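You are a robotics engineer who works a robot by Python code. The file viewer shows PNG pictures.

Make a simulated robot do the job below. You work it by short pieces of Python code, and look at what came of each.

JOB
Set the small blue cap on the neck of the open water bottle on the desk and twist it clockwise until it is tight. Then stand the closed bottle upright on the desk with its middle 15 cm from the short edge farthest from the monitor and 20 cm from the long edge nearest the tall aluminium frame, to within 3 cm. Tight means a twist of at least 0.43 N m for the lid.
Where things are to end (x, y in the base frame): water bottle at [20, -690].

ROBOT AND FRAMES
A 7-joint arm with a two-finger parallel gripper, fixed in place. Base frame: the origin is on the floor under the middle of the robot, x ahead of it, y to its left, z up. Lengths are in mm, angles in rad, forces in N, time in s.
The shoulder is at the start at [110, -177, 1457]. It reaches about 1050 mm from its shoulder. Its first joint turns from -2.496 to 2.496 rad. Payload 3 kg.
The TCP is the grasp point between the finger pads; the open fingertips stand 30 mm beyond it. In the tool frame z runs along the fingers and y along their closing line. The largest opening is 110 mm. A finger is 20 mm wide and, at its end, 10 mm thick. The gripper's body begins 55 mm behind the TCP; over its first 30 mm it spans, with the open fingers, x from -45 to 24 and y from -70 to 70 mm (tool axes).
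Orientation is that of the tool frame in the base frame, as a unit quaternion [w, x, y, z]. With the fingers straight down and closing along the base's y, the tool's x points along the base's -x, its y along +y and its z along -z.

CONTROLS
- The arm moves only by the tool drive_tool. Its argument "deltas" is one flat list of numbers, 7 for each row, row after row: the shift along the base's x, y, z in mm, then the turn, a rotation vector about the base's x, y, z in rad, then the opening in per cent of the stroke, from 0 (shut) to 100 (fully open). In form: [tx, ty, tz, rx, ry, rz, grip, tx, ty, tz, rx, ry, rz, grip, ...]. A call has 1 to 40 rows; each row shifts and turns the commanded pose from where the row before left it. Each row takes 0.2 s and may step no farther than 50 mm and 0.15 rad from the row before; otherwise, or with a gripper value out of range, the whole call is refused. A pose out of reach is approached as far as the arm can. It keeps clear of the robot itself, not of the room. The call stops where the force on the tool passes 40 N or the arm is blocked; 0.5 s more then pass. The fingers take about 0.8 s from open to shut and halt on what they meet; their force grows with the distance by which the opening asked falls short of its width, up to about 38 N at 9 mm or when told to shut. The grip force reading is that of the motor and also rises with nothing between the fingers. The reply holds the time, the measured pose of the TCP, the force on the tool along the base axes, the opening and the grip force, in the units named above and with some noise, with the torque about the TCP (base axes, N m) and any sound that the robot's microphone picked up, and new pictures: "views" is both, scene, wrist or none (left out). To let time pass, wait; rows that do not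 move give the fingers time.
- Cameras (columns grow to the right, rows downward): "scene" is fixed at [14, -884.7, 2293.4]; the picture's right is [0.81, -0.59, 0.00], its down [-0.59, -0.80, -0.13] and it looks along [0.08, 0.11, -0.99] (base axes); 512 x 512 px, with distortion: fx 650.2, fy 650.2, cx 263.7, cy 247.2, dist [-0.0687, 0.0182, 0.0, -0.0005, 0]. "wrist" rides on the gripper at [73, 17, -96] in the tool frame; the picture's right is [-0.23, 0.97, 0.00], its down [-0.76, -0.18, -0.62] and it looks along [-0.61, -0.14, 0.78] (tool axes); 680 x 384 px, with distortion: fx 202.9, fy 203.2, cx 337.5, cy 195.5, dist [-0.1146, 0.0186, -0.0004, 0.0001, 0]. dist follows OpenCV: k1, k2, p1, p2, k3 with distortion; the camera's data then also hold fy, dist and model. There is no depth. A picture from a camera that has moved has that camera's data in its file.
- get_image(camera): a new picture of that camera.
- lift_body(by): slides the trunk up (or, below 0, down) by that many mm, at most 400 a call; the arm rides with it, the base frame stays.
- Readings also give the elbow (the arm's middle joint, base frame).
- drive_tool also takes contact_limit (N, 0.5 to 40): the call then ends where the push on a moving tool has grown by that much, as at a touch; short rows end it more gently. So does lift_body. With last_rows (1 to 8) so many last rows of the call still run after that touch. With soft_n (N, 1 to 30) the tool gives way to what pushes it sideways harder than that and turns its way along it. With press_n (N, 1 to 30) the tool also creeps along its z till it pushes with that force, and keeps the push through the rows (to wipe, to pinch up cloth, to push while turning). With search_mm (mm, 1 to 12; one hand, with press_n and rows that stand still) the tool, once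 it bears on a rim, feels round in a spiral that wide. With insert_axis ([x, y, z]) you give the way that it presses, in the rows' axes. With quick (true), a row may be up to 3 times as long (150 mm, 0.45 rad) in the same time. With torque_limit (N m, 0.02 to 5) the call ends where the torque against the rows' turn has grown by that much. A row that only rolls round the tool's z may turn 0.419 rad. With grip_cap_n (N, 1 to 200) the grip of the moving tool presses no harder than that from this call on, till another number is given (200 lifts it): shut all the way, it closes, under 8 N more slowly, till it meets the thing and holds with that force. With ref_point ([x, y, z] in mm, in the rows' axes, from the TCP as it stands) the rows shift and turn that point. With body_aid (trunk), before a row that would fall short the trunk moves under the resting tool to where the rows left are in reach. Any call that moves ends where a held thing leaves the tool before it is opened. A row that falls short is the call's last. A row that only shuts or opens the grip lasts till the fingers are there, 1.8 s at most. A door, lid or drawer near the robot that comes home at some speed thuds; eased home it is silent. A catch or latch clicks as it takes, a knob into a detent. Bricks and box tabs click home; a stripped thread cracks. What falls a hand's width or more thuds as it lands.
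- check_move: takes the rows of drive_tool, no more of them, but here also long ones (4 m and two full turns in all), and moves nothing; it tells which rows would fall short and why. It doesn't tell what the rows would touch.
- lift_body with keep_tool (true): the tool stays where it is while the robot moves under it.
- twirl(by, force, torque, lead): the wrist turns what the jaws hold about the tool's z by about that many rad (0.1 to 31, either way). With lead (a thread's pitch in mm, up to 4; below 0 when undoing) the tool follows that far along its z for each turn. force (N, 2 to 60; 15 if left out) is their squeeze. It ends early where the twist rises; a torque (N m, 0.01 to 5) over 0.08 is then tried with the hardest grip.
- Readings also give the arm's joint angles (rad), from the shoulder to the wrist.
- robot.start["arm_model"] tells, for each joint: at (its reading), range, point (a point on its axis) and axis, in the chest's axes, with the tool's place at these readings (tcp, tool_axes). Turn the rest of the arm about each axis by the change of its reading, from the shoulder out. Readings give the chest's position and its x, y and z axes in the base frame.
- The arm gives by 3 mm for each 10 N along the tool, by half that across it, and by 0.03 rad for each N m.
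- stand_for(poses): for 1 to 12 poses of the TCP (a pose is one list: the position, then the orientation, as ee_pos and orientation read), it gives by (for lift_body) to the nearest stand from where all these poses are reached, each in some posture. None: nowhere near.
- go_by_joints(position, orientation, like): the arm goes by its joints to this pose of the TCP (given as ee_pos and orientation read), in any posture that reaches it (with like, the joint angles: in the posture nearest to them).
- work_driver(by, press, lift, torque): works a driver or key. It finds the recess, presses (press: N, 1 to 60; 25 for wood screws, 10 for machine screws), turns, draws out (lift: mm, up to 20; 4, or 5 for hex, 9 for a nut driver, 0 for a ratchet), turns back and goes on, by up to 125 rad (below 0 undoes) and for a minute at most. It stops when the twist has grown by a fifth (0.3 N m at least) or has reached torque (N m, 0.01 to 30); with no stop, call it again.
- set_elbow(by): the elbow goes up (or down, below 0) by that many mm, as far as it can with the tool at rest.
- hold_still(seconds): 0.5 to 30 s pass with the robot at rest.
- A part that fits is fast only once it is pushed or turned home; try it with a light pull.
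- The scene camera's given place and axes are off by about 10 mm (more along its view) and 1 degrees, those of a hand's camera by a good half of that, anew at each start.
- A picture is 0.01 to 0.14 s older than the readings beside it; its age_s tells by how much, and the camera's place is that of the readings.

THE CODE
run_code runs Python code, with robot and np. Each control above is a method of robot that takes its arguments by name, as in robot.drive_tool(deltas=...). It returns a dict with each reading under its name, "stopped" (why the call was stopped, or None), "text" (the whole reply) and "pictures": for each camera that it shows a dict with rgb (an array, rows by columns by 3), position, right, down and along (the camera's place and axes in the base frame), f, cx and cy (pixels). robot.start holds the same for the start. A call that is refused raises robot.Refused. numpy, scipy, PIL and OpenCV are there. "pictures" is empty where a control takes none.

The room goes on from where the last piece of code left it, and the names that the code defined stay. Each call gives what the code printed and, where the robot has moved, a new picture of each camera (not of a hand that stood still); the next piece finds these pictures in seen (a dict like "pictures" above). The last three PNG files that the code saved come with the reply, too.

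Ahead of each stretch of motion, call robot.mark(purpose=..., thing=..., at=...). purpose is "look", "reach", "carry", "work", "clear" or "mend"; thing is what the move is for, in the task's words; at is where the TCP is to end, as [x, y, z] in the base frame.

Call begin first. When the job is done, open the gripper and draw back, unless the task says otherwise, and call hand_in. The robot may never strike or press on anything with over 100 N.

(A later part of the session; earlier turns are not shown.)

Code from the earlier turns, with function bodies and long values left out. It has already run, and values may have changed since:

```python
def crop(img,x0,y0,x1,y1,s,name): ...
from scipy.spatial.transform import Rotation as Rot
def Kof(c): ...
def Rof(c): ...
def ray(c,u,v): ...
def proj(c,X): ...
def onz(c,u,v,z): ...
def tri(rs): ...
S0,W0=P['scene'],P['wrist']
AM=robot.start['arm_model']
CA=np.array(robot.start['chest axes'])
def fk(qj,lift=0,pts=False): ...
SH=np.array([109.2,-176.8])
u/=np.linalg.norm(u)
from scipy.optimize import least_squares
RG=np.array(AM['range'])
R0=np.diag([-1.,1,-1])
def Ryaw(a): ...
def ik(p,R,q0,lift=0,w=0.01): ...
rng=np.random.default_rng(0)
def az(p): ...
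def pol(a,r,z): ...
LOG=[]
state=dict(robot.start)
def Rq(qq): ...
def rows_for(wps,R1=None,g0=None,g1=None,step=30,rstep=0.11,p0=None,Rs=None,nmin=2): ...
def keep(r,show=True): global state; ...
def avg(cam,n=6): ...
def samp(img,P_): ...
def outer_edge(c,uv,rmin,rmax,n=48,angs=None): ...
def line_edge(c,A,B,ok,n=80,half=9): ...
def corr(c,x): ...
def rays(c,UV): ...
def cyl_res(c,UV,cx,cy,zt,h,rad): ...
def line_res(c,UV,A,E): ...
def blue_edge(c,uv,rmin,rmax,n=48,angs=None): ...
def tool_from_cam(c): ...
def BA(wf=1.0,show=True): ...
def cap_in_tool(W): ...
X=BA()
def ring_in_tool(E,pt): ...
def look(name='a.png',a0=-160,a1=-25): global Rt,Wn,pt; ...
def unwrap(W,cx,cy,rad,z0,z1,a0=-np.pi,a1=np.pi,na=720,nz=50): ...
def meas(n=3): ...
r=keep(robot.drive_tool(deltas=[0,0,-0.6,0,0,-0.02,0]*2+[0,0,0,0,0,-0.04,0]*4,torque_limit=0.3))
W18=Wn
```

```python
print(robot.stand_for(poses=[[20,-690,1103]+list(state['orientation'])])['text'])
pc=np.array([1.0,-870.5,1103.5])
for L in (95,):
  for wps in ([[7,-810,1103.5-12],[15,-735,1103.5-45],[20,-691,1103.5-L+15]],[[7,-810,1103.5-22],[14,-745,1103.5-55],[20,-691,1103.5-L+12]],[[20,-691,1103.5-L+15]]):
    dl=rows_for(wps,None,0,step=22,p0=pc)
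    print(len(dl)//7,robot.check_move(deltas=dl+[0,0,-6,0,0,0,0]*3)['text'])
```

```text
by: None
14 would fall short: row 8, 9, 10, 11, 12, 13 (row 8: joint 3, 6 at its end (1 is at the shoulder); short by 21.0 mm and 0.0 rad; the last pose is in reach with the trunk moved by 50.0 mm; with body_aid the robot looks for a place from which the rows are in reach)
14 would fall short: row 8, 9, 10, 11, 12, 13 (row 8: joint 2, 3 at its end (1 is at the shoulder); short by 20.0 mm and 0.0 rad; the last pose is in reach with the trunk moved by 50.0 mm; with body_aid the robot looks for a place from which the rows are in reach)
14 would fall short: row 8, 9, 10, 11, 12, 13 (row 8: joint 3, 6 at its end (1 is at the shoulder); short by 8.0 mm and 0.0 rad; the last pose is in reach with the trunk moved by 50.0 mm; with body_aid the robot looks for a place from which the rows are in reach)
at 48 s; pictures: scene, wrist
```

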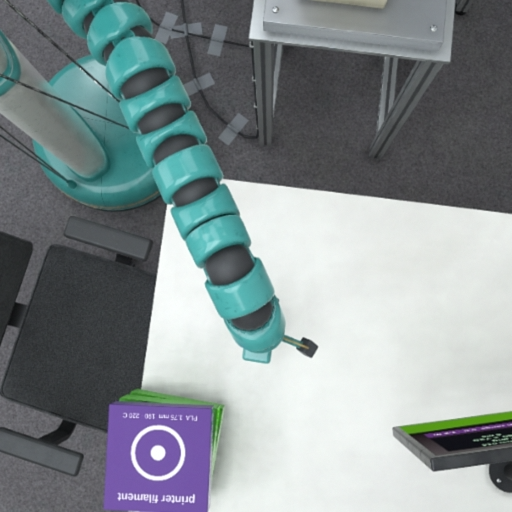

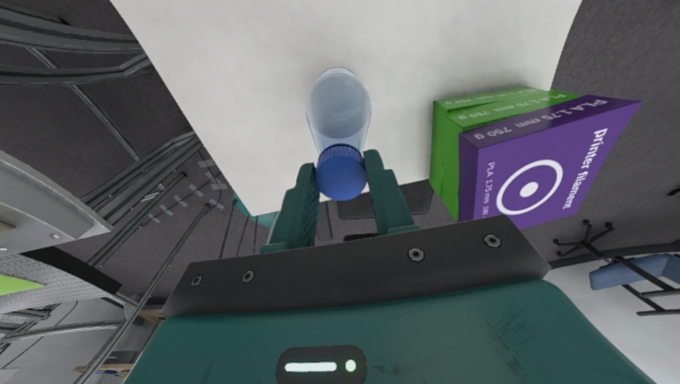

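```python
AX=np.array(AM['axis']); NN=np.round(np.linalg.norm(AX,axis=1)).astype(int); UX=AX/np.linalg.norm(AX,axis=1)[:,None]; AT=np.array(AM['at']); PT=np.array(AM['point'])
din={5:UX[4]}; d=UX[4]
for i in (3,2,1): d=Rot.from_rotvec(-AX[i]*AT[i]).apply(d); din[i]=d
print(NN,din)
def build(L):
    J=[]
    for i in range(7):
        ps=[np.zeros(3)]
        for k in range(1,NN[i]): ps.append(ps[-1]+L[i]*Rot.from_rotvec(UX[i]*AT[i]*k).apply(din[i]))
        ps=np.array(ps); ps+=PT[i]-ps.mean(0); J+=[(i,p) for p in ps]
    return J
def fk2(qj,J):
    Rs=Rot.from_rotvec(UX*(np.array(qj)-AT)[:,None]).as_matrix(); R=np.eye(3); t=np.zeros(3)
    for i,p in J: t=t+R@(p-Rs[i]@p); R=R@Rs[i]
    return R@np.array(AM['tcp'])+t, R@np.array(AM['tool_axes']).T
def resid(x):
    J=build({1:x[0],2:x[1],3:x[2],5:x[3]})
    return np.concatenate([np.array(v['chest position'])+np.array(v['chest axes']).T@fk2(v['joint angles'],J)[0]-v['ee_pos'] for v in LOG]+[(x-70)/15])
s=least_squares(resid,[70.,70,70,70]); print(s.x,s.fun[:-4].reshape(-1,3).round(1)); JJ=build({1:s.x[0],2:s.x[1],3:s.x[2],5:s.x[3]})
def ik2(p,R,q0,chz,w=0.01,fix=None):
    q0=np.clip(q0,RG[:,0]+1e-4,RG[:,1]-1e-4); ch=np.array([-0.4,-4.5,chz])
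    def f(x):
        a,b=fk2(x,JJ); return np.r_[ch+CA.T@a-p,300*Rot.from_matrix(CA.T@b@R.T).as_rotvec(),w*(x-q0),0 if fix is None else 1000*(x[fix[0]]-fix[1])]
    s=least_squares(f,q0,bounds=(RG[:,0],RG[:,1]),max_nfev=50); return s.x,np.linalg.norm(s.fun[:6])
Rn=Rq(state['orientation'])
rs=list(range(500,680,20)); print('    ',rs)
for z in range(1200,1090,-20):
    print(z,[round(ik2(np.r_[SH+u*r,z],Rn,np.array([1.1,.5,.5,-.05,0,-.45,1.8]),1496)[1]) for r in rs])
for j4 in (-.29,-.2,-.1,0,.1,.2,.3,.4):
    print(j4,ik2(np.array([20,-690,1108]),Rn,np.array([1.1,.5,.5,j4,0.3,-.45,1.8]),1496,fix=(3,j4)))
```

```text
[1 3 2 4 1 3 1] {5: array([-0.675, -0.605,  0.422]), 3: array([-0.688, -0.655,  0.312]), 2: array([-0.143, -0.913,  0.382]), 1: array([-0.001, -0.003, -1.   ])}
[-68.345 124.976 -32.256 580.08 ] [[  1.    3.    1.5]
 [  2.1  -1.4   0.8]
 [  7.5  -5.4  -2.2]
 [ -2.3  -3.   -3.7]
 [ -4.2  -1.9  -4.3]
 [  0.2   0.4   0.5]
 [ -0.1   0.9  -0.9]
 [  2.4   0.2   1. ]
 [-18.3  12.   13.6]
 [-27.1  12.8  14.5]
 [-27.5  10.7  13.2]
 [-28.6   7.8  11.3]
 [-28.1   6.1  10.3]
 [ -9.2   3.6   9.7]
 [ -8.3   1.8   7.5]
 [ -6.3   1.5   7.7]
 [ -7.4  -0.3   9.4]
 [ -9.    0.2   9.2]
 [ -9.    0.2   9.3]
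 [ -7.4   0.7   9.6]
 [-12.2   2.5   8.7]]
     [500, 520, 540, 560, 580, 600, 620, 640, 660]
1200 [67, 53, 38, 24, 9, 0, 0, 0, 0]
1180 [64, 50, 36, 22, 8, 0, 0, 0, 0]
1160 [61, 47, 34, 20, 6, 0, 0, 0, 0]
1140 [57, 44, 31, 17, 4, 0, 0, 0, 0]
1120 [53, 41, 28, 15, 2, 0, 0, 0, 0]
1100 [49, 37, 24, 12, 0, 0, 0, 0, 0]
-0.29 (array([ 1.73 ,  0.646, -0.016, -0.268,  0.018, -0.34 ,  2.242]), np.float64(60.12385611520733))
-0.2 (array([ 1.136,  0.646,  0.47 , -0.192, -0.354, -0.393,  2.091]), np.float64(50.381113154698504))
-0.1 (array([ 0.884,  0.628,  0.628, -0.109, -0.344, -0.447,  1.937]), np.float64(41.56296473951027))
0 (array([ 0.848,  0.495,  0.628, -0.007,  0.031, -0.544,  1.845]), np.float64(57.77060397839928))
0.1 (array([ 0.861,  0.366,  0.628,  0.099,  0.415, -0.634,  1.965]), np.float64(65.45943673127233))
0.2 (array([ 0.956,  0.261,  0.628,  0.211,  0.823, -0.681,  2.246]), np.float64(56.618972753847494))
0.3 (array([ 1.084,  0.205,  0.628,  0.309,  1.09 , -0.681,  2.518]), np.float64(31.96932718919108))
0.4 (array([ 1.198,  0.186,  0.628,  0.39 ,  1.227, -0.681,  2.733]), np.float64(29.96543443127813))
at 48 s; pictures: none, as the robot has not moved
```

```python
def build(L):
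    J=[]
    for i in range(7):
        ps=[np.zeros(3)]
        for k in range(1,NN[i]): ps.append(ps[-1]+L[i]*Rot.from_rotvec(UX[i]*AT[i]*k).apply(din[i]))
        ps=np.array(ps); ps+=PT[i]-ps[-1]; J+=[(i,p) for p in ps]
    return J
s=least_squares(resid,[65.,65,65,65]); print(s.x,s.fun[:-4].reshape(-1,3).std(0),s.fun[:-4].reshape(-1,3).mean(0)); JJ=build({1:s.x[0],2:s.x[1],3:s.x[2],5:s.x[3]})
rs=list(range(500,680,20)); print('    ',rs)
for q0 in ([1.1,.5,.5,-.05,0,-.45,1.8],[1.1,.2,.6,.35,1.1,-.65,2.5]):
  for z in range(1200,1090,-20):
    print(z,[round(ik2(np.r_[SH+u*r,z],Rn,np.array(q0),1496)[1]) for r in rs])
for j4 in (-.29,-.2,-.1,0,.1,.2,.3,.4,.5):
    print(j4,ik2(np.array([20,-690,1108]),Rn,np.array([1.1,.5,.5,j4,0.3,-.45,1.8]),1496,fix=(3,j4)))
```

```text
[70.686 66.473 69.052 71.36 ] [1.509 1.416 1.475] [0.575 2.786 2.592]
     [500, 520, 540, 560, 580, 600, 620, 640, 660]
1200 [82, 66, 50, 34, 18, 1, 0, 0, 0]
1180 [82, 66, 50, 34, 17, 0, 0, 0, 0]
1160 [82, 65, 49, 32, 15, 0, 0, 0, 0]
1140 [80, 65, 50, 29, 11, 0, 0, 0, 0]
1120 [77, 62, 47, 32, 17, 0, 0, 0, 0]
1100 [72, 57, 43, 28, 13, 0, 0, 0, 0]
1200 [70, 71, 72, 70, 18, 1, 0, 0, 0]
1180 [61, 61, 61, 58, 17, 0, 0, 0, 0]
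1160 [51, 51, 50, 32, 15, 0, 0, 0, 0]
1140 [40, 40, 38, 29, 11, 0, 0, 0, 0]
1120 [30, 29, 26, 19, 4, 0, 0, 0, 0]
1100 [18, 17, 13, 6, 0, 0, 0, 0, 0]
-0.29 (array([ 1.593,  0.646,  0.137, -0.277, -0.137, -0.327,  2.197]), np.float64(93.25823533654584))
-0.2 (array([ 0.969,  0.646,  0.601, -0.176, -0.426, -0.382,  2.029]), np.float64(68.68075149135043))
-0.1 (array([ 0.861,  0.62 ,  0.628, -0.103, -0.327, -0.46 ,  1.948]), np.float64(60.373470996080314))
0 (array([ 0.788,  0.504,  0.628, -0.001,  0.009, -0.558,  1.906]), np.float64(63.47825183061326))
0.1 (array([ 0.813,  0.384,  0.628,  0.104,  0.378, -0.649,  2.011]), np.float64(61.37356087879183))
0.2 (array([ 0.935,  0.278,  0.628,  0.206,  0.778, -0.681,  2.237]), np.float64(51.614118078771895))
0.3 (array([ 1.125,  0.209,  0.628,  0.308,  1.084, -0.681,  2.472]), np.float64(32.9559328529921))
0.4 (array([ 1.307,  0.179,  0.628,  0.397,  1.254, -0.681,  2.658]), np.float64(22.83947808170986))
0.5 (array([ 1.5  ,  0.164,  0.597,  0.479,  1.319, -0.681,  2.802]), np.float64(49.92044607260195))
at 48 s; pictures: none, as the robot has not moved
```

```python
OFF=s.fun[:-4].reshape(-1,3).mean(0)
def ik2(p,R,q0,chz,w=0.01,fix=None,wr=300):
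    q0=np.clip(q0,RG[:,0]+1e-4,RG[:,1]-1e-4); ch=np.array([-0.4,-4.5,chz])-OFF
    def f(x):
        a,b=fk2(x,JJ); return np.r_[ch+CA.T@a-p,wr*((CA.T@b)[:,2]-R[:,2]),w*(x-q0),0 if fix is None else 1000*(x[fix[0]]-fix[1])]
    s=least_squares(f,q0,bounds=(RG[:,0],RG[:,1]),max_nfev=60); return s.x,np.linalg.norm(s.fun[:6]),s.fun[:6]
sol=[]
for k in range(80):
    q0=rng.uniform(RG[:,0],RG[:,1]);q0[0]=1.7
    x,e,ff=ik2(np.array([20,-690,1103]),R0,q0,1497)
    if e<40 and not any(np.abs(x[:6]-y[0][:6]).max()<0.05 for y in sol): sol.append((x,e,ff))
for x,e,ff in sorted(sol,key=lambda t:t[1]): print(x[:6],round(e,1),ff.round(1))
for dz in (-80,-90,-99,-110,-120,-140):
    out=[]
    for yy in (-680,-690,-700,-710,-720,-740,-760):
        t=robot.check_move(deltas=[0,80,dz,0,0,0,0, 19,yy+870.5-80,0,0,0,0,0])['text']; out.append('ok' if t.startswith('every') else t.split('short by')[1][:22])
    print(dz,out)
```

```text
[ 1.27   0.181  0.628  0.379  1.229 -0.681] 20.4 [ -0.4  -2.  -12.1   4.8 -15.6   0.4]
[ 2.222  0.181 -0.628  0.38  -1.232 -0.681] 20.5 [ -0.4  -2.  -12.2  -9.9 -13.    0.4]
[ 1.365  0.178  0.628  0.413 -1.836  0.681] 30.8 [ -0.2  -1.3 -17.    8.2 -24.3   1.1]
[ 2.128  0.178 -0.628  0.413  1.835  0.681] 30.9 [ -0.2  -1.2 -17.  -16.1 -20.1   1.1]
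-80 [' 89.0 mm and 0.0 rad; ', ' 79.0 mm and 0.0 rad; ', ' 70.0 mm and 0.0 rad; ', ' 60.0 mm and 0.0 rad; ', ' 50.0 mm and 0.0 rad; ', ' 14.0 mm and 0.0 rad; ', 'ok']
-90 [' 63.0 mm and 0.0 rad; ', ' 54.0 mm and 0.0 rad; ', ' 44.0 mm and 0.0 rad; ', ' 34.0 mm and 0.0 rad; ', ' 24.0 mm and 0.0 rad; ', ' 4.0 mm and 0.0 rad; t', 'ok']
-99 [' 50.0 mm and 0.0 rad; ', ' 40.0 mm and 0.0 rad; ', ' 32.0 mm and 0.0 rad; ', ' 21.0 mm and 0.0 rad; ', ' 11.0 mm and 0.0 rad; ', 'ok', 'ok']
-110 [' 13.0 mm and 0.017 rad', 'ok', 'ok', 'ok', 'ok', 'ok', 'ok']
-120 ['ok', 'ok', 'ok', 'ok', 'ok', 'ok', 'ok']
-140 ['ok', 'ok', 'ok', 'ok', 'ok', 'ok', 'ok']
at 48 s; pictures: scene, wrist
```

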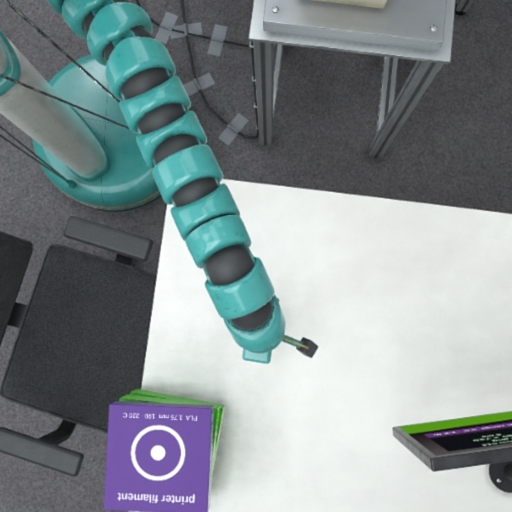

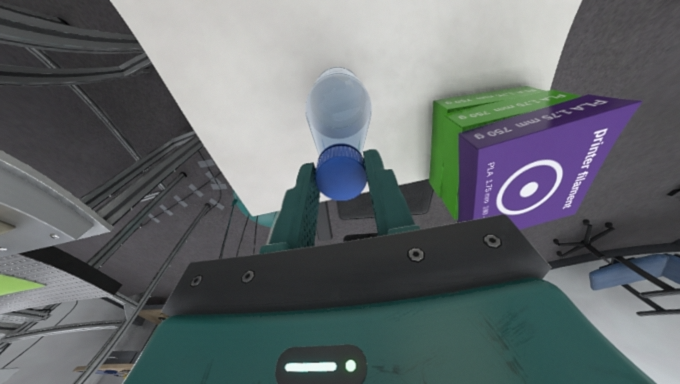

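```python
pt,Rt=tool_from_cam(W18); yaw_x=np.arctan2(Rt[1,0],Rt[0,0]); print(yaw_x)
def Rtilt(yx,th):
    ex=np.array([np.cos(yx),np.sin(yx),0]); ez=np.array([0,0,-1.]); ey=np.cross(ez,ex)
    return np.c_[ex,ey,ez]@Rot.from_rotvec([0,th,0]).as_matrix()
def ik3(p,R,q0,chz,w=0.02,m=0.02):
    lo,hi=RG[:,0]+m,RG[:,1]-m; q0=np.clip(q0,lo+1e-4,hi-1e-4); ch=np.array([-0.4,-4.5,chz])-OFF
    def f(x):
        a,b=fk2(x,JJ); return np.r_[ch+CA.T@a-p,300*Rot.from_matrix(CA.T@b@R.T).as_rotvec(),w*(x-q0)*NN]
    s=least_squares(f,q0,bounds=(lo,hi),max_nfev=60); return s.x,np.linalg.norm(s.fun[:6])
capc=np.array([-0.5,-869.5,1078.]); goalc=np.array([20,-689,1078.])
for yx in (yaw_x,-1.25,-1.7):
  for th in (0.2,0.35,0.5,0.7,1.0,1.4):
    R=Rtilt(yx,th); line=[]
    for chz in (1398,1492):
        qj=np.array(state['joint angles']); es=[]
        for t in np.linspace(0,1,5):
            qj,e=ik3(capc+(goalc-capc)*t-R[:,2]*18+[0,0,20],R,qj,chz); es.append(round(e))
        line+=[es]
    print(round(yx,2),th,line,qj.round(2))
```

```text
-0.8132695278624288
-0.81 0.2 [[0, 0, 25, 62, 97], [0, 0, 0, 1, 2]] [ 1.47  0.19  0.61  0.42  1.4  -0.66  2.68]
-0.81 0.35 [[0, 0, 17, 16, 11], [0, 2, 37, 71, 104]] [ 1.09  0.63  0.61 -0.13  0.   -0.44  1.65]
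-0.81 0.5 [[0, 0, 0, 0, 0], [0, 13, 47, 80, 112]] [ 1.21  0.63  0.61 -0.16  0.17 -0.43  1.45]
-0.81 0.7 [[0, 0, 0, 0, 0], [0, 0, 0, 0, 0]] [ 1.75  0.11  0.61  0.45  1.73 -0.47  2.51]
-0.81 1.0 [[0, 0, 0, 0, 0], [0, 0, 0, 0, 0]] [ 1.78  0.06  0.61  0.43  2.   -0.38  2.22]
-0.81 1.4 [[0, 0, 0, 0, 0], [0, 0, 4, 30, 53]] [ 1.57  0.54  0.61 -0.28  1.06 -0.55  0.45]
-1.25 0.2 [[0, 0, 33, 72, 108], [0, 0, 0, 5, 32]] [ 1.41  0.19  0.61  0.4   1.3  -0.66  2.98]
-1.25 0.35 [[0, 0, 3, 27, 54], [0, 0, 0, 16, 39]] [ 1.55  0.16  0.61  0.44  1.41 -0.59  2.98]
-1.25 0.5 [[0, 0, 9, 35, 57], [0, 0, 0, 21, 40]] [ 1.69  0.13  0.61  0.47  1.48 -0.52  2.98]
-1.25 0.7 [[0, 0, 17, 36, 52], [0, 0, 3, 0, 0]] [ 2.01  0.08  0.23  0.58  0.93 -0.59  2.98]
-1.25 1.0 [[0, 0, 10, 22, 30], [0, 0, 0, 0, 0]] [ 2.01  0.02  0.47  0.57  1.24 -0.34  2.98]
-1.25 1.4 [[0, 0, 0, 0, 0], [0, 0, 0, 0, 0]] [ 1.78 -0.07  0.61  0.49  2.11 -0.06  2.18]
-1.7 0.2 [[0, 0, 35, 74, 111], [0, 4, 40, 74, 109]] [ 0.91  0.63  0.61 -0.11 -0.31 -0.42  2.84]
-1.7 0.35 [[0, 25, 59, 96, 137], [0, 25, 60, 93, 125]] [ 1.15  0.26  0.61  0.26  0.97 -0.64  2.98]
-1.7 0.5 [[18, 52, 86, 118, 151], [15, 50, 84, 116, 141]] [ 1.48  0.16  0.61  0.36  1.36 -0.53  2.98]
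-1.7 0.7 [[50, 84, 115, 143, 160], [43, 77, 106, 127, 140]] [ 1.8   0.06  0.61  0.47  1.51 -0.36  2.98]
-1.7 1.0 [[79, 105, 124, 12, 53], [64, 89, 0, 0, 4]] [ 1.78 -0.03 -0.06  0.63  0.01 -0.47  2.98]
-1.7 1.4 [[73, 0, 0, 0, 15], [12, 13, 12, 10, 6]] [ 1.62 -0.11  0.61  0.58  2.84  0.26  1.46]
at 48 s; pictures: none, as the robot has not moved
```

```python
def seq_rows(p0,Rs,poses,g=0):
    dl=[]
    for p,R,n in poses:
        rv=Rot.from_matrix(R@Rs.T).as_rotvec(); dl+=(list((np.array(p)-p0)/n)+list(rv/n)+[g])*n; p0=np.array(p);Rs=R
    return [float(v) for v in dl]
for yx in (-0.4,yaw_x,-1.1):
  for th in (0.3,0.45,0.6,0.75,0.9,1.1):
    R=Rtilt(yx,th); out=[]
    for L in (0,40,70):
        a=capc-R[:,2]*18; b=goalc-R[:,2]*18
        t=robot.check_move(deltas=seq_rows(pt,Rt,[(a,R,9),(a+[0,0,max(0,25-L)],R,2),(b+[0,0,20-L],R,16),(b+[0,0,-5-L],R,3)]))['text']
        out.append('ok' if t.startswith('every') else t[18:].split('rad')[0].replace('at its end (1 is at the shoulder)',''))
    print(round(yx,2),th,out)
```

```text
-0.4 0.3 ['row 18, 19, 20, 21, 22, 23, 24, 25, 26, 27 (row 18: joint 3, 6 ; short by 5.0 mm and 0.0 ', 'row 19, 20, 21, 22, 23, 24, 25, 26, 27 (row 19: joint 3, 6 ; short by 5.0 mm and 0.0 ', 'row 21 (row 21: joint 3, 6 ; short by 12.0 mm and 0.0 ']
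-0.4 0.45 ['row 18, 19, 20, 21, 22, 23, 24, 25, 26, 27 (row 18: joint 3, 6 ; short by 6.0 mm and 0.0 ', 'ok', 'ok']
-0.4 0.6 ['row 18, 19, 20, 21, 22, 23, 24, 25, 26, 27 (row 18: joint 2, 3 ; short by 11.0 mm and 0.0 ', 'ok', 'ok']
-0.4 0.75 ['ok', 'ok', 'ok']
-0.4 0.9 ['ok', 'ok', 'ok']
-0.4 1.1 ['ok', 'ok', 'ok']
-0.81 0.3 ['row 18, 19, 20, 21, 22, 23, 24, 25, 26, 27 (row 18: joint 3, 6 ; short by 6.0 mm and 0.0 ', 'ok', 'ok']
-0.81 0.45 ['ok', 'ok', 'ok']
-0.81 0.6 ['ok', 'ok', 'ok']
-0.81 0.75 ['ok', 'ok', 'ok']
-0.81 0.9 ['ok', 'ok', 'ok']
-0.81 1.1 ['ok', 'ok', 'ok']
-1.1 0.3 ['row 25, 26, 27 (row 25: joint 3, 6, 7 ; short by 8.0 mm and 0.0 ', 'row 26, 27 (row 26: joint 3, 7 ; short by 12.0 mm and 0.0 ', 'row 26, 27 (row 26: joint 3, 7 ; short by 7.0 mm and 0.0 ']
-1.1 0.45 ['row 24, 25, 26, 27 (row 24: joint 3, 7 ; short by 7.0 mm and 0.0 ', 'row 25, 26, 27 (row 25: joint 3, 7 ; short by 10.0 mm and 0.0 ', 'ok']
-1.1 0.6 ['row 26, 27 (row 26: joint 6, 7 ; short by 13.0 mm and 0.0 ', 'ok', 'ok']
-1.1 0.75 ['ok', 'ok', 'ok']
-1.1 0.9 ['ok', 'ok', 'ok']
-1.1 1.1 ['ok', 'ok', 'ok']
at 48 s; pictures: scene, wrist
```

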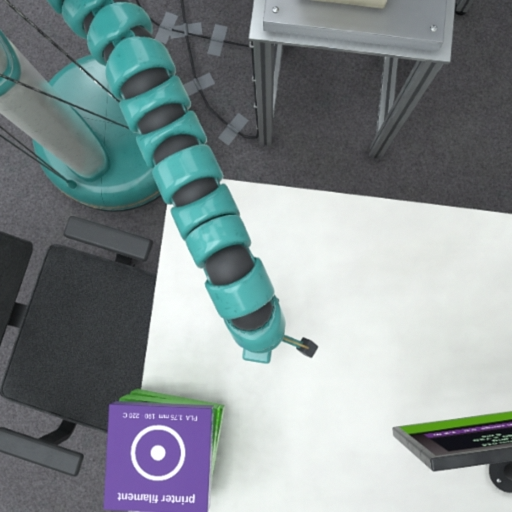

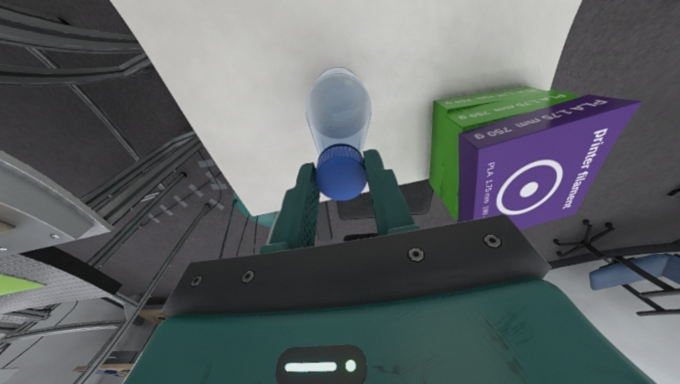

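```python
def links(qj,chz):
    Rs=Rot.from_rotvec(UX*(np.array(qj)-AT)[:,None]).as_matrix(); R=np.eye(3); t=np.zeros(3); out=[]
    for i,p in JJ: out.append(R@p+t); t=t+R@(p-Rs[i]@p); R=R@Rs[i]
    return np.array(out)@CA+[0,-4.5,chz]
RL=Rtilt(yaw_x,0.75); qj=np.array(state['joint angles'])
for th in np.linspace(0,.75,6):
    R=Rtilt(yaw_x,th); qj,e=ik3(capc-R[:,2]*20,R,qj,1398); print(round(th,2),qj.round(2),round(e))
for t in np.linspace(0,1,7):
    qj,e=ik3(capc+(goalc-capc)*t-RL[:,2]*20+[0,0,45-20*t],RL,qj,1443); Lk=links(qj,1443); print(qj.round(2),round(e),'lowest',Lk[Lk[:,2].argmin()].round(),'x range',Lk[:,0].min().round(),Lk[:,0].max().round())
print('frame foot',onz(S0,265,143,0),'chair arm',onz(S0,150,250,680))
```

```text
0.0 [ 1.63  0.56  0.07  0.01 -0.02 -0.57  2.19] 0
0.15 [ 1.31  0.55  0.32  0.02  0.08 -0.55  2.01] 0
0.3 [ 1.17  0.55  0.45  0.02  0.22 -0.54  1.9 ] 0
0.45 [ 1.09  0.55  0.54  0.01  0.37 -0.52  1.8 ] 0
0.6 [ 1.04  0.55  0.61 -0.    0.53 -0.5   1.69] 0
0.75 [ 1.14  0.63  0.61 -0.1   0.48 -0.44  1.48] 6
[ 1.14  0.63  0.61 -0.1   0.48 -0.44  1.48] 6 lowest [ -75. -796. 1238.] x range -111.0 179.0
[ 1.17  0.63  0.61 -0.1   0.47 -0.45  1.45] 29 lowest [ -82. -786. 1231.] x range -122.0 175.0
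[ 1.19  0.63  0.61 -0.11  0.45 -0.46  1.43] 50 lowest [ -90. -776. 1223.] x range -132.0 171.0
[ 1.22  0.63  0.61 -0.11  0.44 -0.48  1.39] 72 lowest [ -99. -764. 1214.] x range -144.0 167.0
[ 1.26  0.63  0.61 -0.12  0.43 -0.49  1.35] 92 lowest [-108. -750. 1202.] x range -156.0 161.0
[ 1.3   0.63  0.61 -0.14  0.42 -0.49  1.3 ] 112 lowest [-117. -734. 1188.] x range -169.0 155.0
[ 1.35  0.63  0.61 -0.16  0.41 -0.5   1.23] 132 lowest [-126. -715. 1171.] x range -183.0 147.0
frame foot [ 425.537 -331.86     0.   ] chair arm [ -92.53  -548.128  680.   ]
at 48 s; pictures: none, as the robot has not moved
```

```python
J4=np.arange(-0.15,0.61,0.05)
def scan(p,R,chz,sg=1):
    out=''
    for j4 in J4:
        x,e,_=ik2(p,R,np.array([1.7-.3*sg,.55-.9*j4,.35*sg,j4,(0.3+1.8*j4)*sg,-.5,0]),chz,fix=(3,j4)); out+=(' %3d'%(x[2]*100) if e<1 else '   .')
    return out
print(' '*12+''.join(' %3d'%round(j*100) for j in J4))
for yx,TH in ((yaw_x,0.75),(-1.15,0.9)):
    print(yx,TH)
    for f_ in np.linspace(0,1,6):
        R=Rtilt(yaw_x+(yx-yaw_x)*f_,TH*f_); print('tilt  %.2f  '%(TH*f_)+scan(capc-R[:,2]*20,R,1398))
    for t in np.linspace(0,1,6):
        print('carry %.2f  '%t+scan(capc+(goalc-capc)*t-R[:,2]*20+[0,0,50-30*t],R,1448))
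```

```text
-15 -10  -5   0   5  10  15  20  25  30  35  40  45  50  55  60
-0.8132695278624288 0.75
tilt  0.00     .   .   0   6   0   .   .   .   .   .   .   .   .   .   .   .
tilt  0.15     .  27  31  32  31  26  16   .   .   .   .   .   .   .   .   .
tilt  0.30     .  42  44  45  44  41  35  24   .   .   .   .   .   .   .   .
tilt  0.45     .   .  53  53  53  50  45  37  20   .   .   .   .   .   .   .
tilt  0.60     .   .  60  60  59  57  52  44  31   .   .   .   .   .   .   .
tilt  0.75     .   .   .   .   .  61  56  48  36   7   .   .   .   .   .   .
carry 0.00     .   .   .   .   .  61  56  48  36   7   .   .   .   .   .   .
carry 0.20     .   .   .   .   .   .   .   .  55  42  16   .   .   .   .   .
carry 0.40     .   .   .   .   .   .   .   .   .  60  45  16   .   .   .   .
carry 0.60     .   .   .   .   .   .   .   .   .   .   .  46  10   .   .   .
carry 0.80     .   .   .   .   .   .   .   .   .   .   .   .  45   .   .   .
carry 1.00     .   .   .   .   .   .   .   .   .   .   .   .   .  40   .   .
-1.15 0.9
tilt  0.00     .   .   0   6   0   .   .   .   .   .   .   .   .   .   .   .
tilt  0.18     .  33  36  36  35  32  24   .   .   .   .   .   .   .   .   .
tilt  0.36     .   .  53  53  52  50  45  37  22   .   .   .   .   .   .   .
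tilt  0.54     .   .   .   .   .   .  60  54  44  26   .   .   .   .   .   .
tilt  0.72     .   .   .   .   .   .   .   .  57  45  23   .   .   .   .   .
tilt  0.90     .   .   .   .   .   .   .   .   .  56  41  -1   .   .   .   .
carry 0.00     .   .   .   .   .   .   .   .   .  56  41  -1   .   .   .   .
carry 0.20     .   .   .   .   .   .   .   .   .   .  61  43  -9   .   .   .
carry 0.40     .   .   .   .   .   .   .   .   .   .   .   .  42   .   .   .
carry 0.60     .   .   .   .   .   .   .   .   .   .   .   .   .  38   .   .
carry 0.80     .   .   .   .   .   .   .   .   .   .   .   .   .   .  26   .
carry 1.00     .   .   .   .   .   .   .   .   .   .   .   .   .   .   .   1
at 48 s; pictures: none, as the robot has not moved
```

```python
pm=(pt+np.array(state['ee_pos']))/2
capc=np.r_[(pm+Rt@[-1.2,-0.3,24])[:2],1079.]; print(capc)
robot.mark(purpose='reach',thing='water bottle',at=[float(v) for v in capc-RL[:,2]*20])
tt=np.linspace(0,1,9)[1:]; ee=3*tt**2-2*tt**3
poses=[(capc-Rtilt(yaw_x,0.55*e)[:,2]*(24-4*e),Rtilt(yaw_x,0.55*e),1) for e in ee]
dl=[0,0,0,0,0,0,62]+seq_rows(pm,Rt,poses,62)
ck=robot.check_move(deltas=dl)['text']; print(ck)
if ck.startswith('every'):
    r=keep(robot.drive_tool(deltas=dl)); V19=r
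    W19=avg('wrist'); pt,Rt=tool_from_cam(W19); print(pt,poses[-1][0]); crop(W19['rgb'],250,110,430,260,6,'a.png')
```

```text
[   0.87  -869.816 1079.   ]
every row is in reach
clock: 51.4
ee_pos: [-5.3, -861.6, 1094.4]
orientation: [0.112, 0.883, -0.381, 0.25]
contact_force: [-0.1, 0.4, 0.1]
moment: [-0.03, 0.0, 0.02]
width: 68.3
finger_force: 0.1
joint angles: [1.042, 0.579, 0.6, -0.024, 0.394, -0.483, 1.676]
elbow: [22.2, -583.5, 1345.5]
joints allow a turn about the tool's z of: [1.222, -5.236]
trunk travel left (down, up): [-791.0, 99.0]
chest position: [-0.4, -4.5, 1397.5]
chest axes: [[1.0, 0.0002, 0.0002], [-0.0002, 1.0, 0.0036], [-0.0002, -0.0036, 1.0]]
[  -6.238 -860.513 1093.616] [  -6.313 -862.221 1096.05 ]
at 51 s; pictures: scene, wrist, a.png
```

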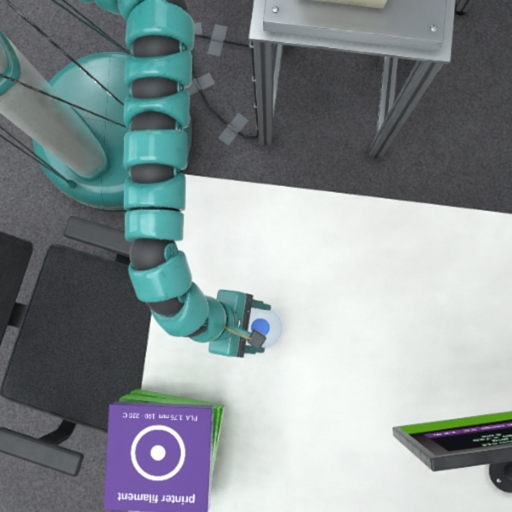

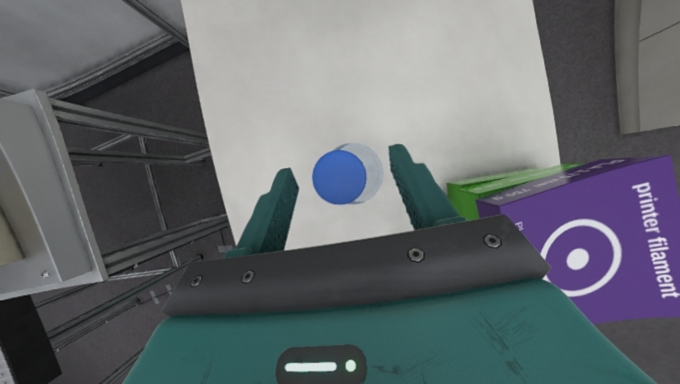

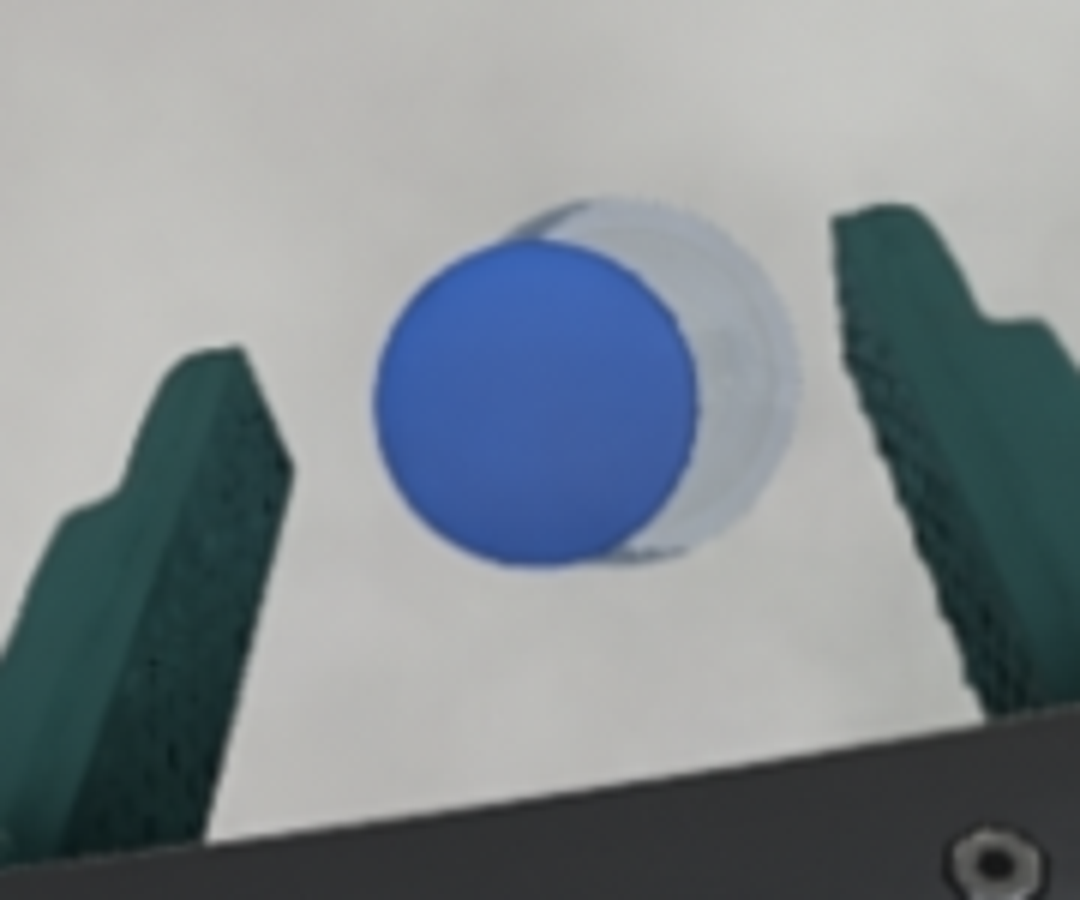

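```python
qn=np.array(state['joint angles']); print(links(qn,1398)[9])
x,e,_=ik2(pt,Rt,np.array([1.3,.35,.4,.2,.8,-.6,0]),1398,fix=(3,0.2)); print(x,e,links(x,1398)[9])
by=float(links(x,1398)[9][2]-links(qn,1398)[9][2]); print(by)
r=keep(robot.set_elbow(by=round(by))); V20=r
def cap_top(W):
    c=corr(W,X[:6]); uv=proj(c,np.r_[capc[:2],capc[2]+7.6])[0]; E=blue_edge(W,uv,19,36)
    s_=least_squares(lambda x:cyl_res(c,E,x[0],x[1],x[2],15,17.7)-X[-3],np.r_[capc[:2],capc[2]+7.6],loss='soft_l1',f_scale=.3); return s_.x,s_.fun.std()
W20=avg('wrist'); pt,Rt=tool_from_cam(W20); print(pt,cap_top(W19),cap_top(W20))
```

```text
[  24.51  -582.942 1341.185]
[ 1.355  0.378  0.446  0.2    0.904 -0.599  0.   ] 0.005970130589818047 [ -25.087 -564.499 1241.941]
-99.24386749918813
clock: 53.4
ee_pos: [-5.0, -860.5, 1094.3]
orientation: [0.112, 0.884, -0.381, 0.249]
contact_force: [0.0, 1.3, 0.3]
moment: [-0.02, -0.02, 0.03]
width: 68.3
finger_force: 0.1
joint angles: [1.353, 0.37, 0.454, 0.209, 0.93, -0.602, 2.15]
elbow: [-28.4, -561.6, 1238.5]
trunk travel left (down, up): [-791.0, 99.0]
chest position: [-0.8, -4.2, 1398.2]
chest axes: [[1.0, 0.0004, 0.0005], [-0.0004, 1.0, 0.0034], [-0.0005, -0.0034, 1.0]]
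[  -4.665 -860.937 1093.715] (array([   0.746, -867.223, 1085.471]), np.float64(0.11970499687178722)) (array([   1.046, -867.816, 1085.53 ]), np.float64(0.12269595738119633))
at 53 s; pictures: scene, wrist
```

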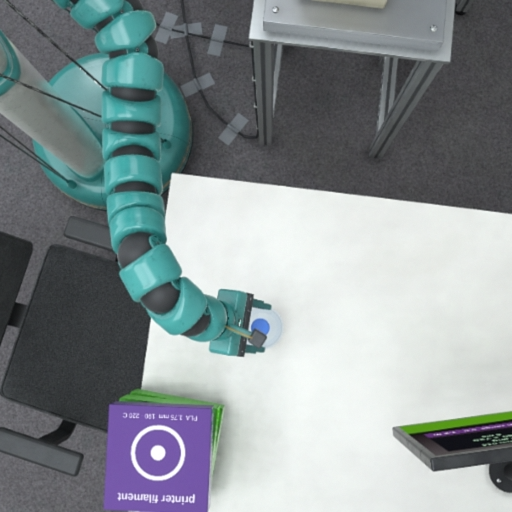

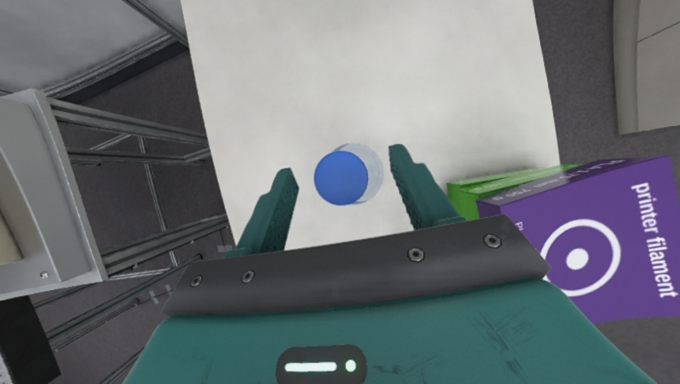

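```python
capc=np.array([0.9,-867.5,1078.3]); goalc=np.array([20,-689,1078.3])
RL=Rtilt(yaw_x,0.72); a=capc-RL[:,2]*20; b=goalc-RL[:,2]*20
pm=(pt+np.array(state['ee_pos']))/2
dl=rows_for([a],RL,62,46,p0=pm,Rs=Rt,rstep=0.08)
full=dl+seq_rows(a,RL,[(a+[0,0,25],RL,2),(b+[0,0,20],RL,16),(b+[0,0,-5],RL,3)])
ck=robot.check_move(deltas=full)['text']; print(ck)
if ck.startswith('every'):
    r=keep(robot.drive_tool(deltas=dl)); V21=r
    W21=avg('wrist'); pt,Rt=tool_from_cam(W21); ct,sd=cap_top(W21); print(pt,a,ct,sd,'cap centre in tool',Rt.T@(ct-[0,0,7.6]-pt)); crop(W21['rgb'],250,110,430,260,6,'a.png')
```

```text
every row is in reach
clock: 55.3
ee_pos: [-11.0, -857.8, 1094.8]
orientation: [0.141, 0.859, -0.368, 0.326]
contact_force: [0.3, 0.7, -0.1]
moment: [-0.05, 0.04, 0.0]
width: 50.3
finger_force: 0.0
joint angles: [1.393, 0.34, 0.476, 0.213, 1.178, -0.565, 2.121]
elbow: [-52.8, -538.8, 1219.2]
joints allow a turn about the tool's z of: [1.396, -5.236]
trunk travel left (down, up): [-791.0, 99.0]
chest position: [-0.8, -4.1, 1398.2]
chest axes: [[1.0, 0.0, 0.0005], [0.0, 1.0, 0.0034], [-0.0005, -0.0034, 1.0]]
[ -10.825 -859.03  1094.448] [  -8.162 -857.919 1093.336] [   0.516 -866.955 1085.98 ] 0.5849722643864292 cap centre in tool [-0.507 -2.732 21.02 ]
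at 55 s; pictures: scene, wrist, a.png
```

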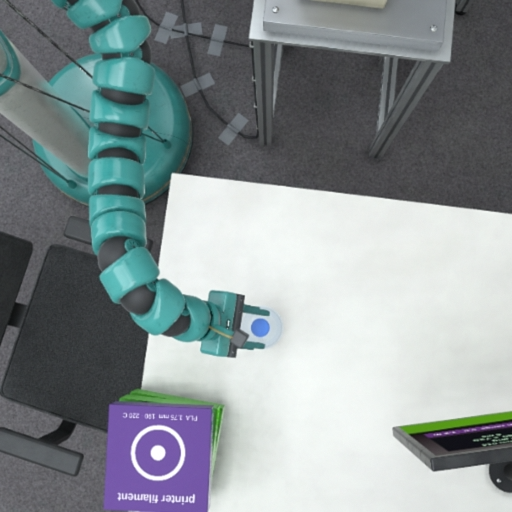

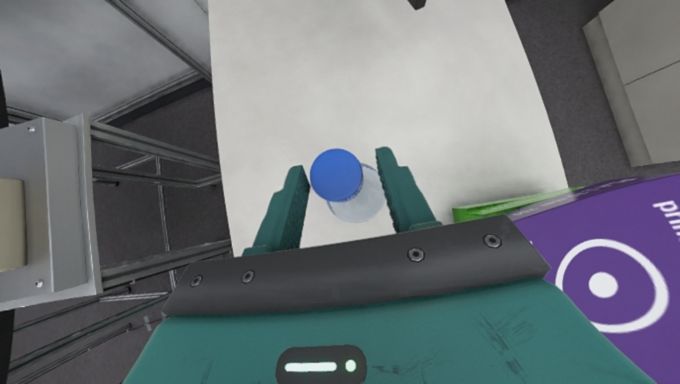

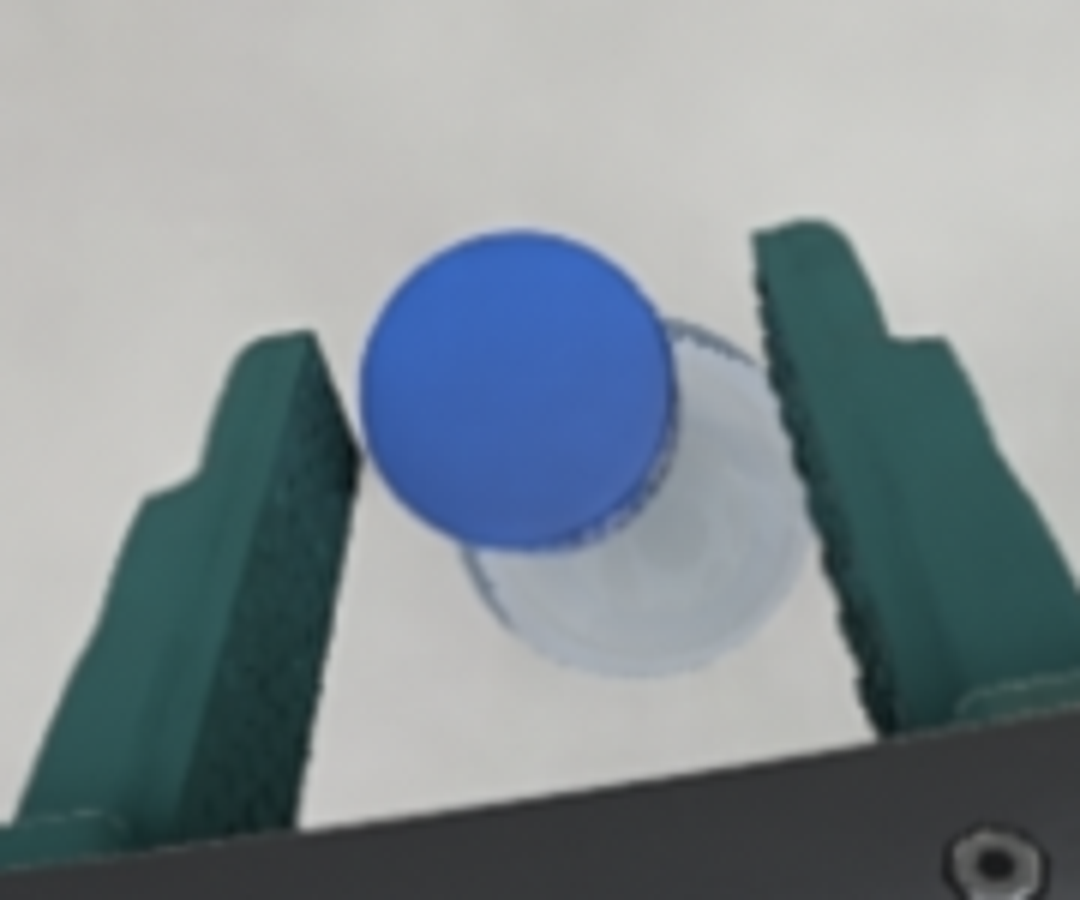

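```python
d=Rt@np.array([-0.3,-2.5,1.0])
r=keep(robot.drive_tool(deltas=[float(v) for v in d]+[0,0,0,41, 0,0,0,0,0,0,41, 0,0,0,0,0,0,0])); V22=r
W22=avg('wrist'); pt,Rt=tool_from_cam(W22); ct,sd=cap_top(W22); CIT=Rt.T@(ct-[0,0,7.6]-pt); PG,RG_=pt,Rt; print(pt,ct,'cap centre in tool',CIT)
if 31<r['width']<37:
    robot.mark(purpose='carry',thing='water bottle',at=[float(v) for v in b])
    r=keep(robot.lift_body(by=35)); V23=r
    W23=avg('wrist'); pt,Rt=tool_from_cam(W23); print(pt); crop(W23['rgb'],250,110,430,260,6,'a.png')
```

```text
clock: 56.8
ee_pos: [-6.8, -857.8, 1093.7]
orientation: [0.139, 0.86, -0.369, 0.325]
contact_force: [-0.5, 0.1, 0.3]
mean force: [-0.2, -0.01, 0.22]
moment: [0.0, 0.04, 0.0]
width: 33.3
finger_force: 38.1
joint angles: [1.386, 0.337, 0.482, 0.216, 1.187, -0.565, 2.131]
elbow: [-49.7, -537.8, 1214.2]
joints allow a turn about the tool's z of: [1.222, -5.236]
trunk travel left (down, up): [-791.0, 99.0]
chest position: [-0.9, -4.1, 1398.2]
chest axes: [[1.0, 0.0, 0.0006], [0.0, 1.0, 0.0034], [-0.0006, -0.0034, 1.0]]
[  -7.383 -857.477 1092.439] [   1.749 -866.826 1085.084] cap centre in tool [-0.078 -0.148 19.86 ]
clock: 57.9
ee_pos: [-7.7, -856.6, 1127.0]
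orientation: [0.137, 0.86, -0.369, 0.326]
contact_force: [0.4, 0.2, -7.4]
moment: [0.06, 0.07, -0.01]
width: 33.3
finger_force: 37.9
joint angles: [1.401, 0.335, 0.475, 0.222, 1.19, -0.567, 2.147]
elbow: [-57.1, -535.1, 1250.4]
trunk travel left (down, up): [-826.0, 64.0]
chest position: [-0.1, -4.7, 1433.5]
chest axes: [[1.0, 0.0, 0.0005], [0.0, 1.0, 0.0042], [-0.0005, -0.0042, 1.0]]
[  -6.984 -857.432 1127.117]
at 58 s; pictures: scene, wrist, a.png
```

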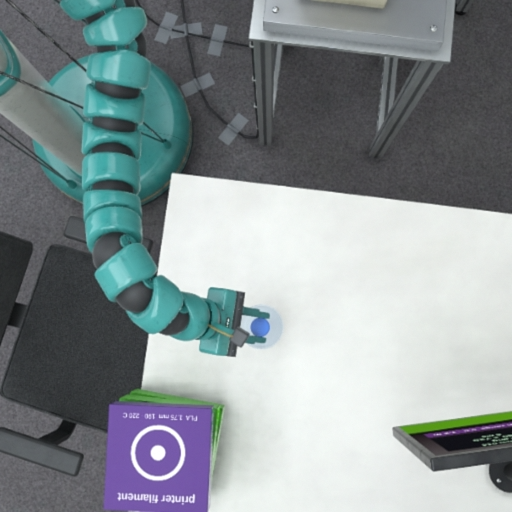

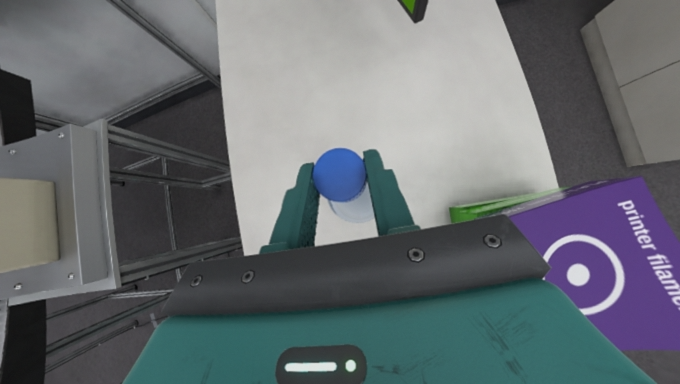

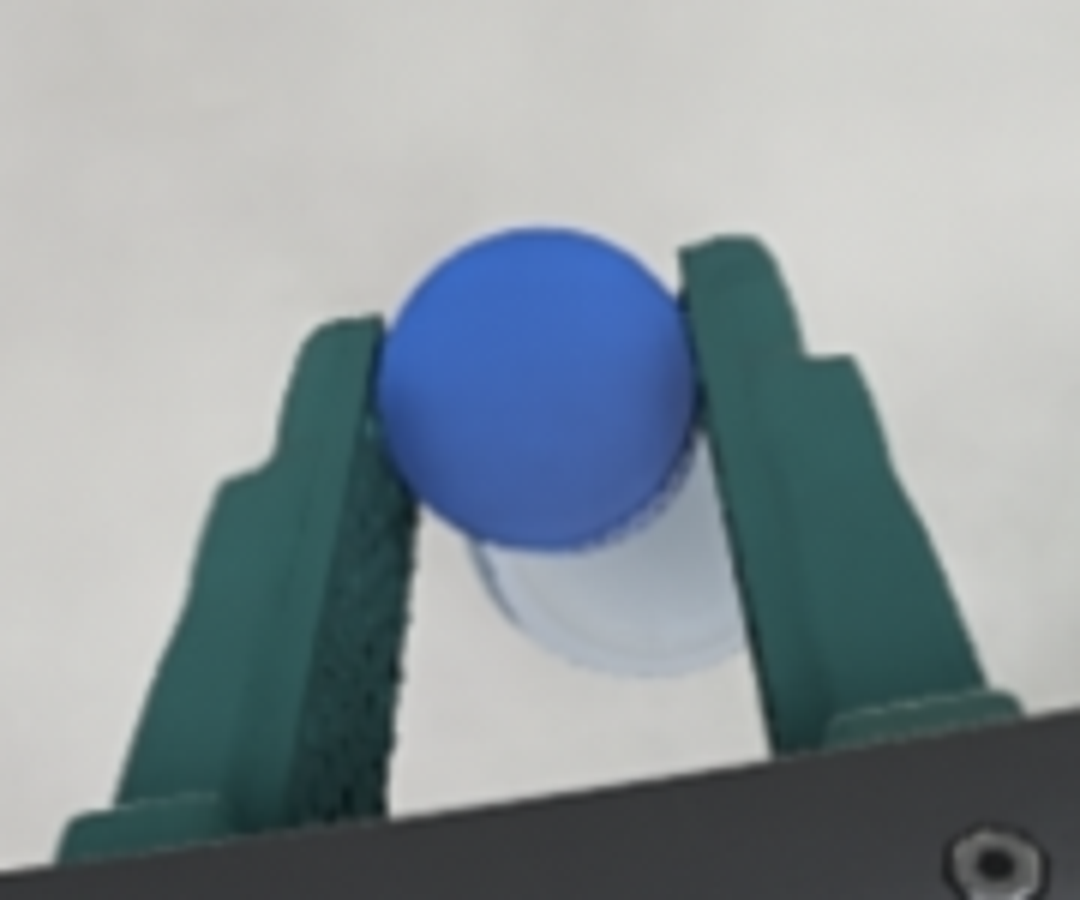

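```python
pm=(pt+np.array(state['ee_pos']))/2
b=np.array([11.3,-679.5,1093.])
dl=rows_for([pm+(b-pm)*[.6,.6,0]+[0,0,-3],b+[0,0,14]],None,0,step=20,p0=pm)
ck=robot.check_move(deltas=dl+[0,0,-6,0,0,0,0]*3)['text']; print(len(dl)//7,ck)
if ck.startswith('every'):
    robot.mark(purpose='carry',thing='water bottle',at=[float(v) for v in b])
    r=keep(robot.drive_tool(deltas=dl)); V24=r
    W24=avg('wrist'); pt,Rt=tool_from_cam(W24); print(pt,'cap',pt+Rt@CIT,'turned',Rot.from_matrix(Rt@RG_.T).as_rotvec()); crop(W24['rgb'],250,110,430,260,6,'a.png')
```

```text
14 every row is in reach
clock: 61.2
ee_pos: [11.3, -679.5, 1108.4]
orientation: [0.138, 0.859, -0.369, 0.327]
contact_force: [0.1, -0.3, -7.7]
moment: [0.06, 0.06, 0.02]
width: 33.3
finger_force: 38.0
joint angles: [1.897, 0.164, 0.51, 0.492, 1.677, -0.538, 2.641]
elbow: [-136.1, -371.7, 1193.5]
joints allow a turn about the tool's z of: [0.349, -5.585]
trunk travel left (down, up): [-826.0, 64.0]
chest position: [-0.6, -4.8, 1430.6]
chest axes: [[1.0, 0.0, 0.0007], [0.0, 1.0, 0.0032], [-0.0007, -0.0032, 1.0]]
[  10.199 -680.006 1107.822] cap [  19.411 -689.319 1092.893] turned [ 0.001 -0.004  0.002]
at 61 s; pictures: scene, wrist, a.png
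```

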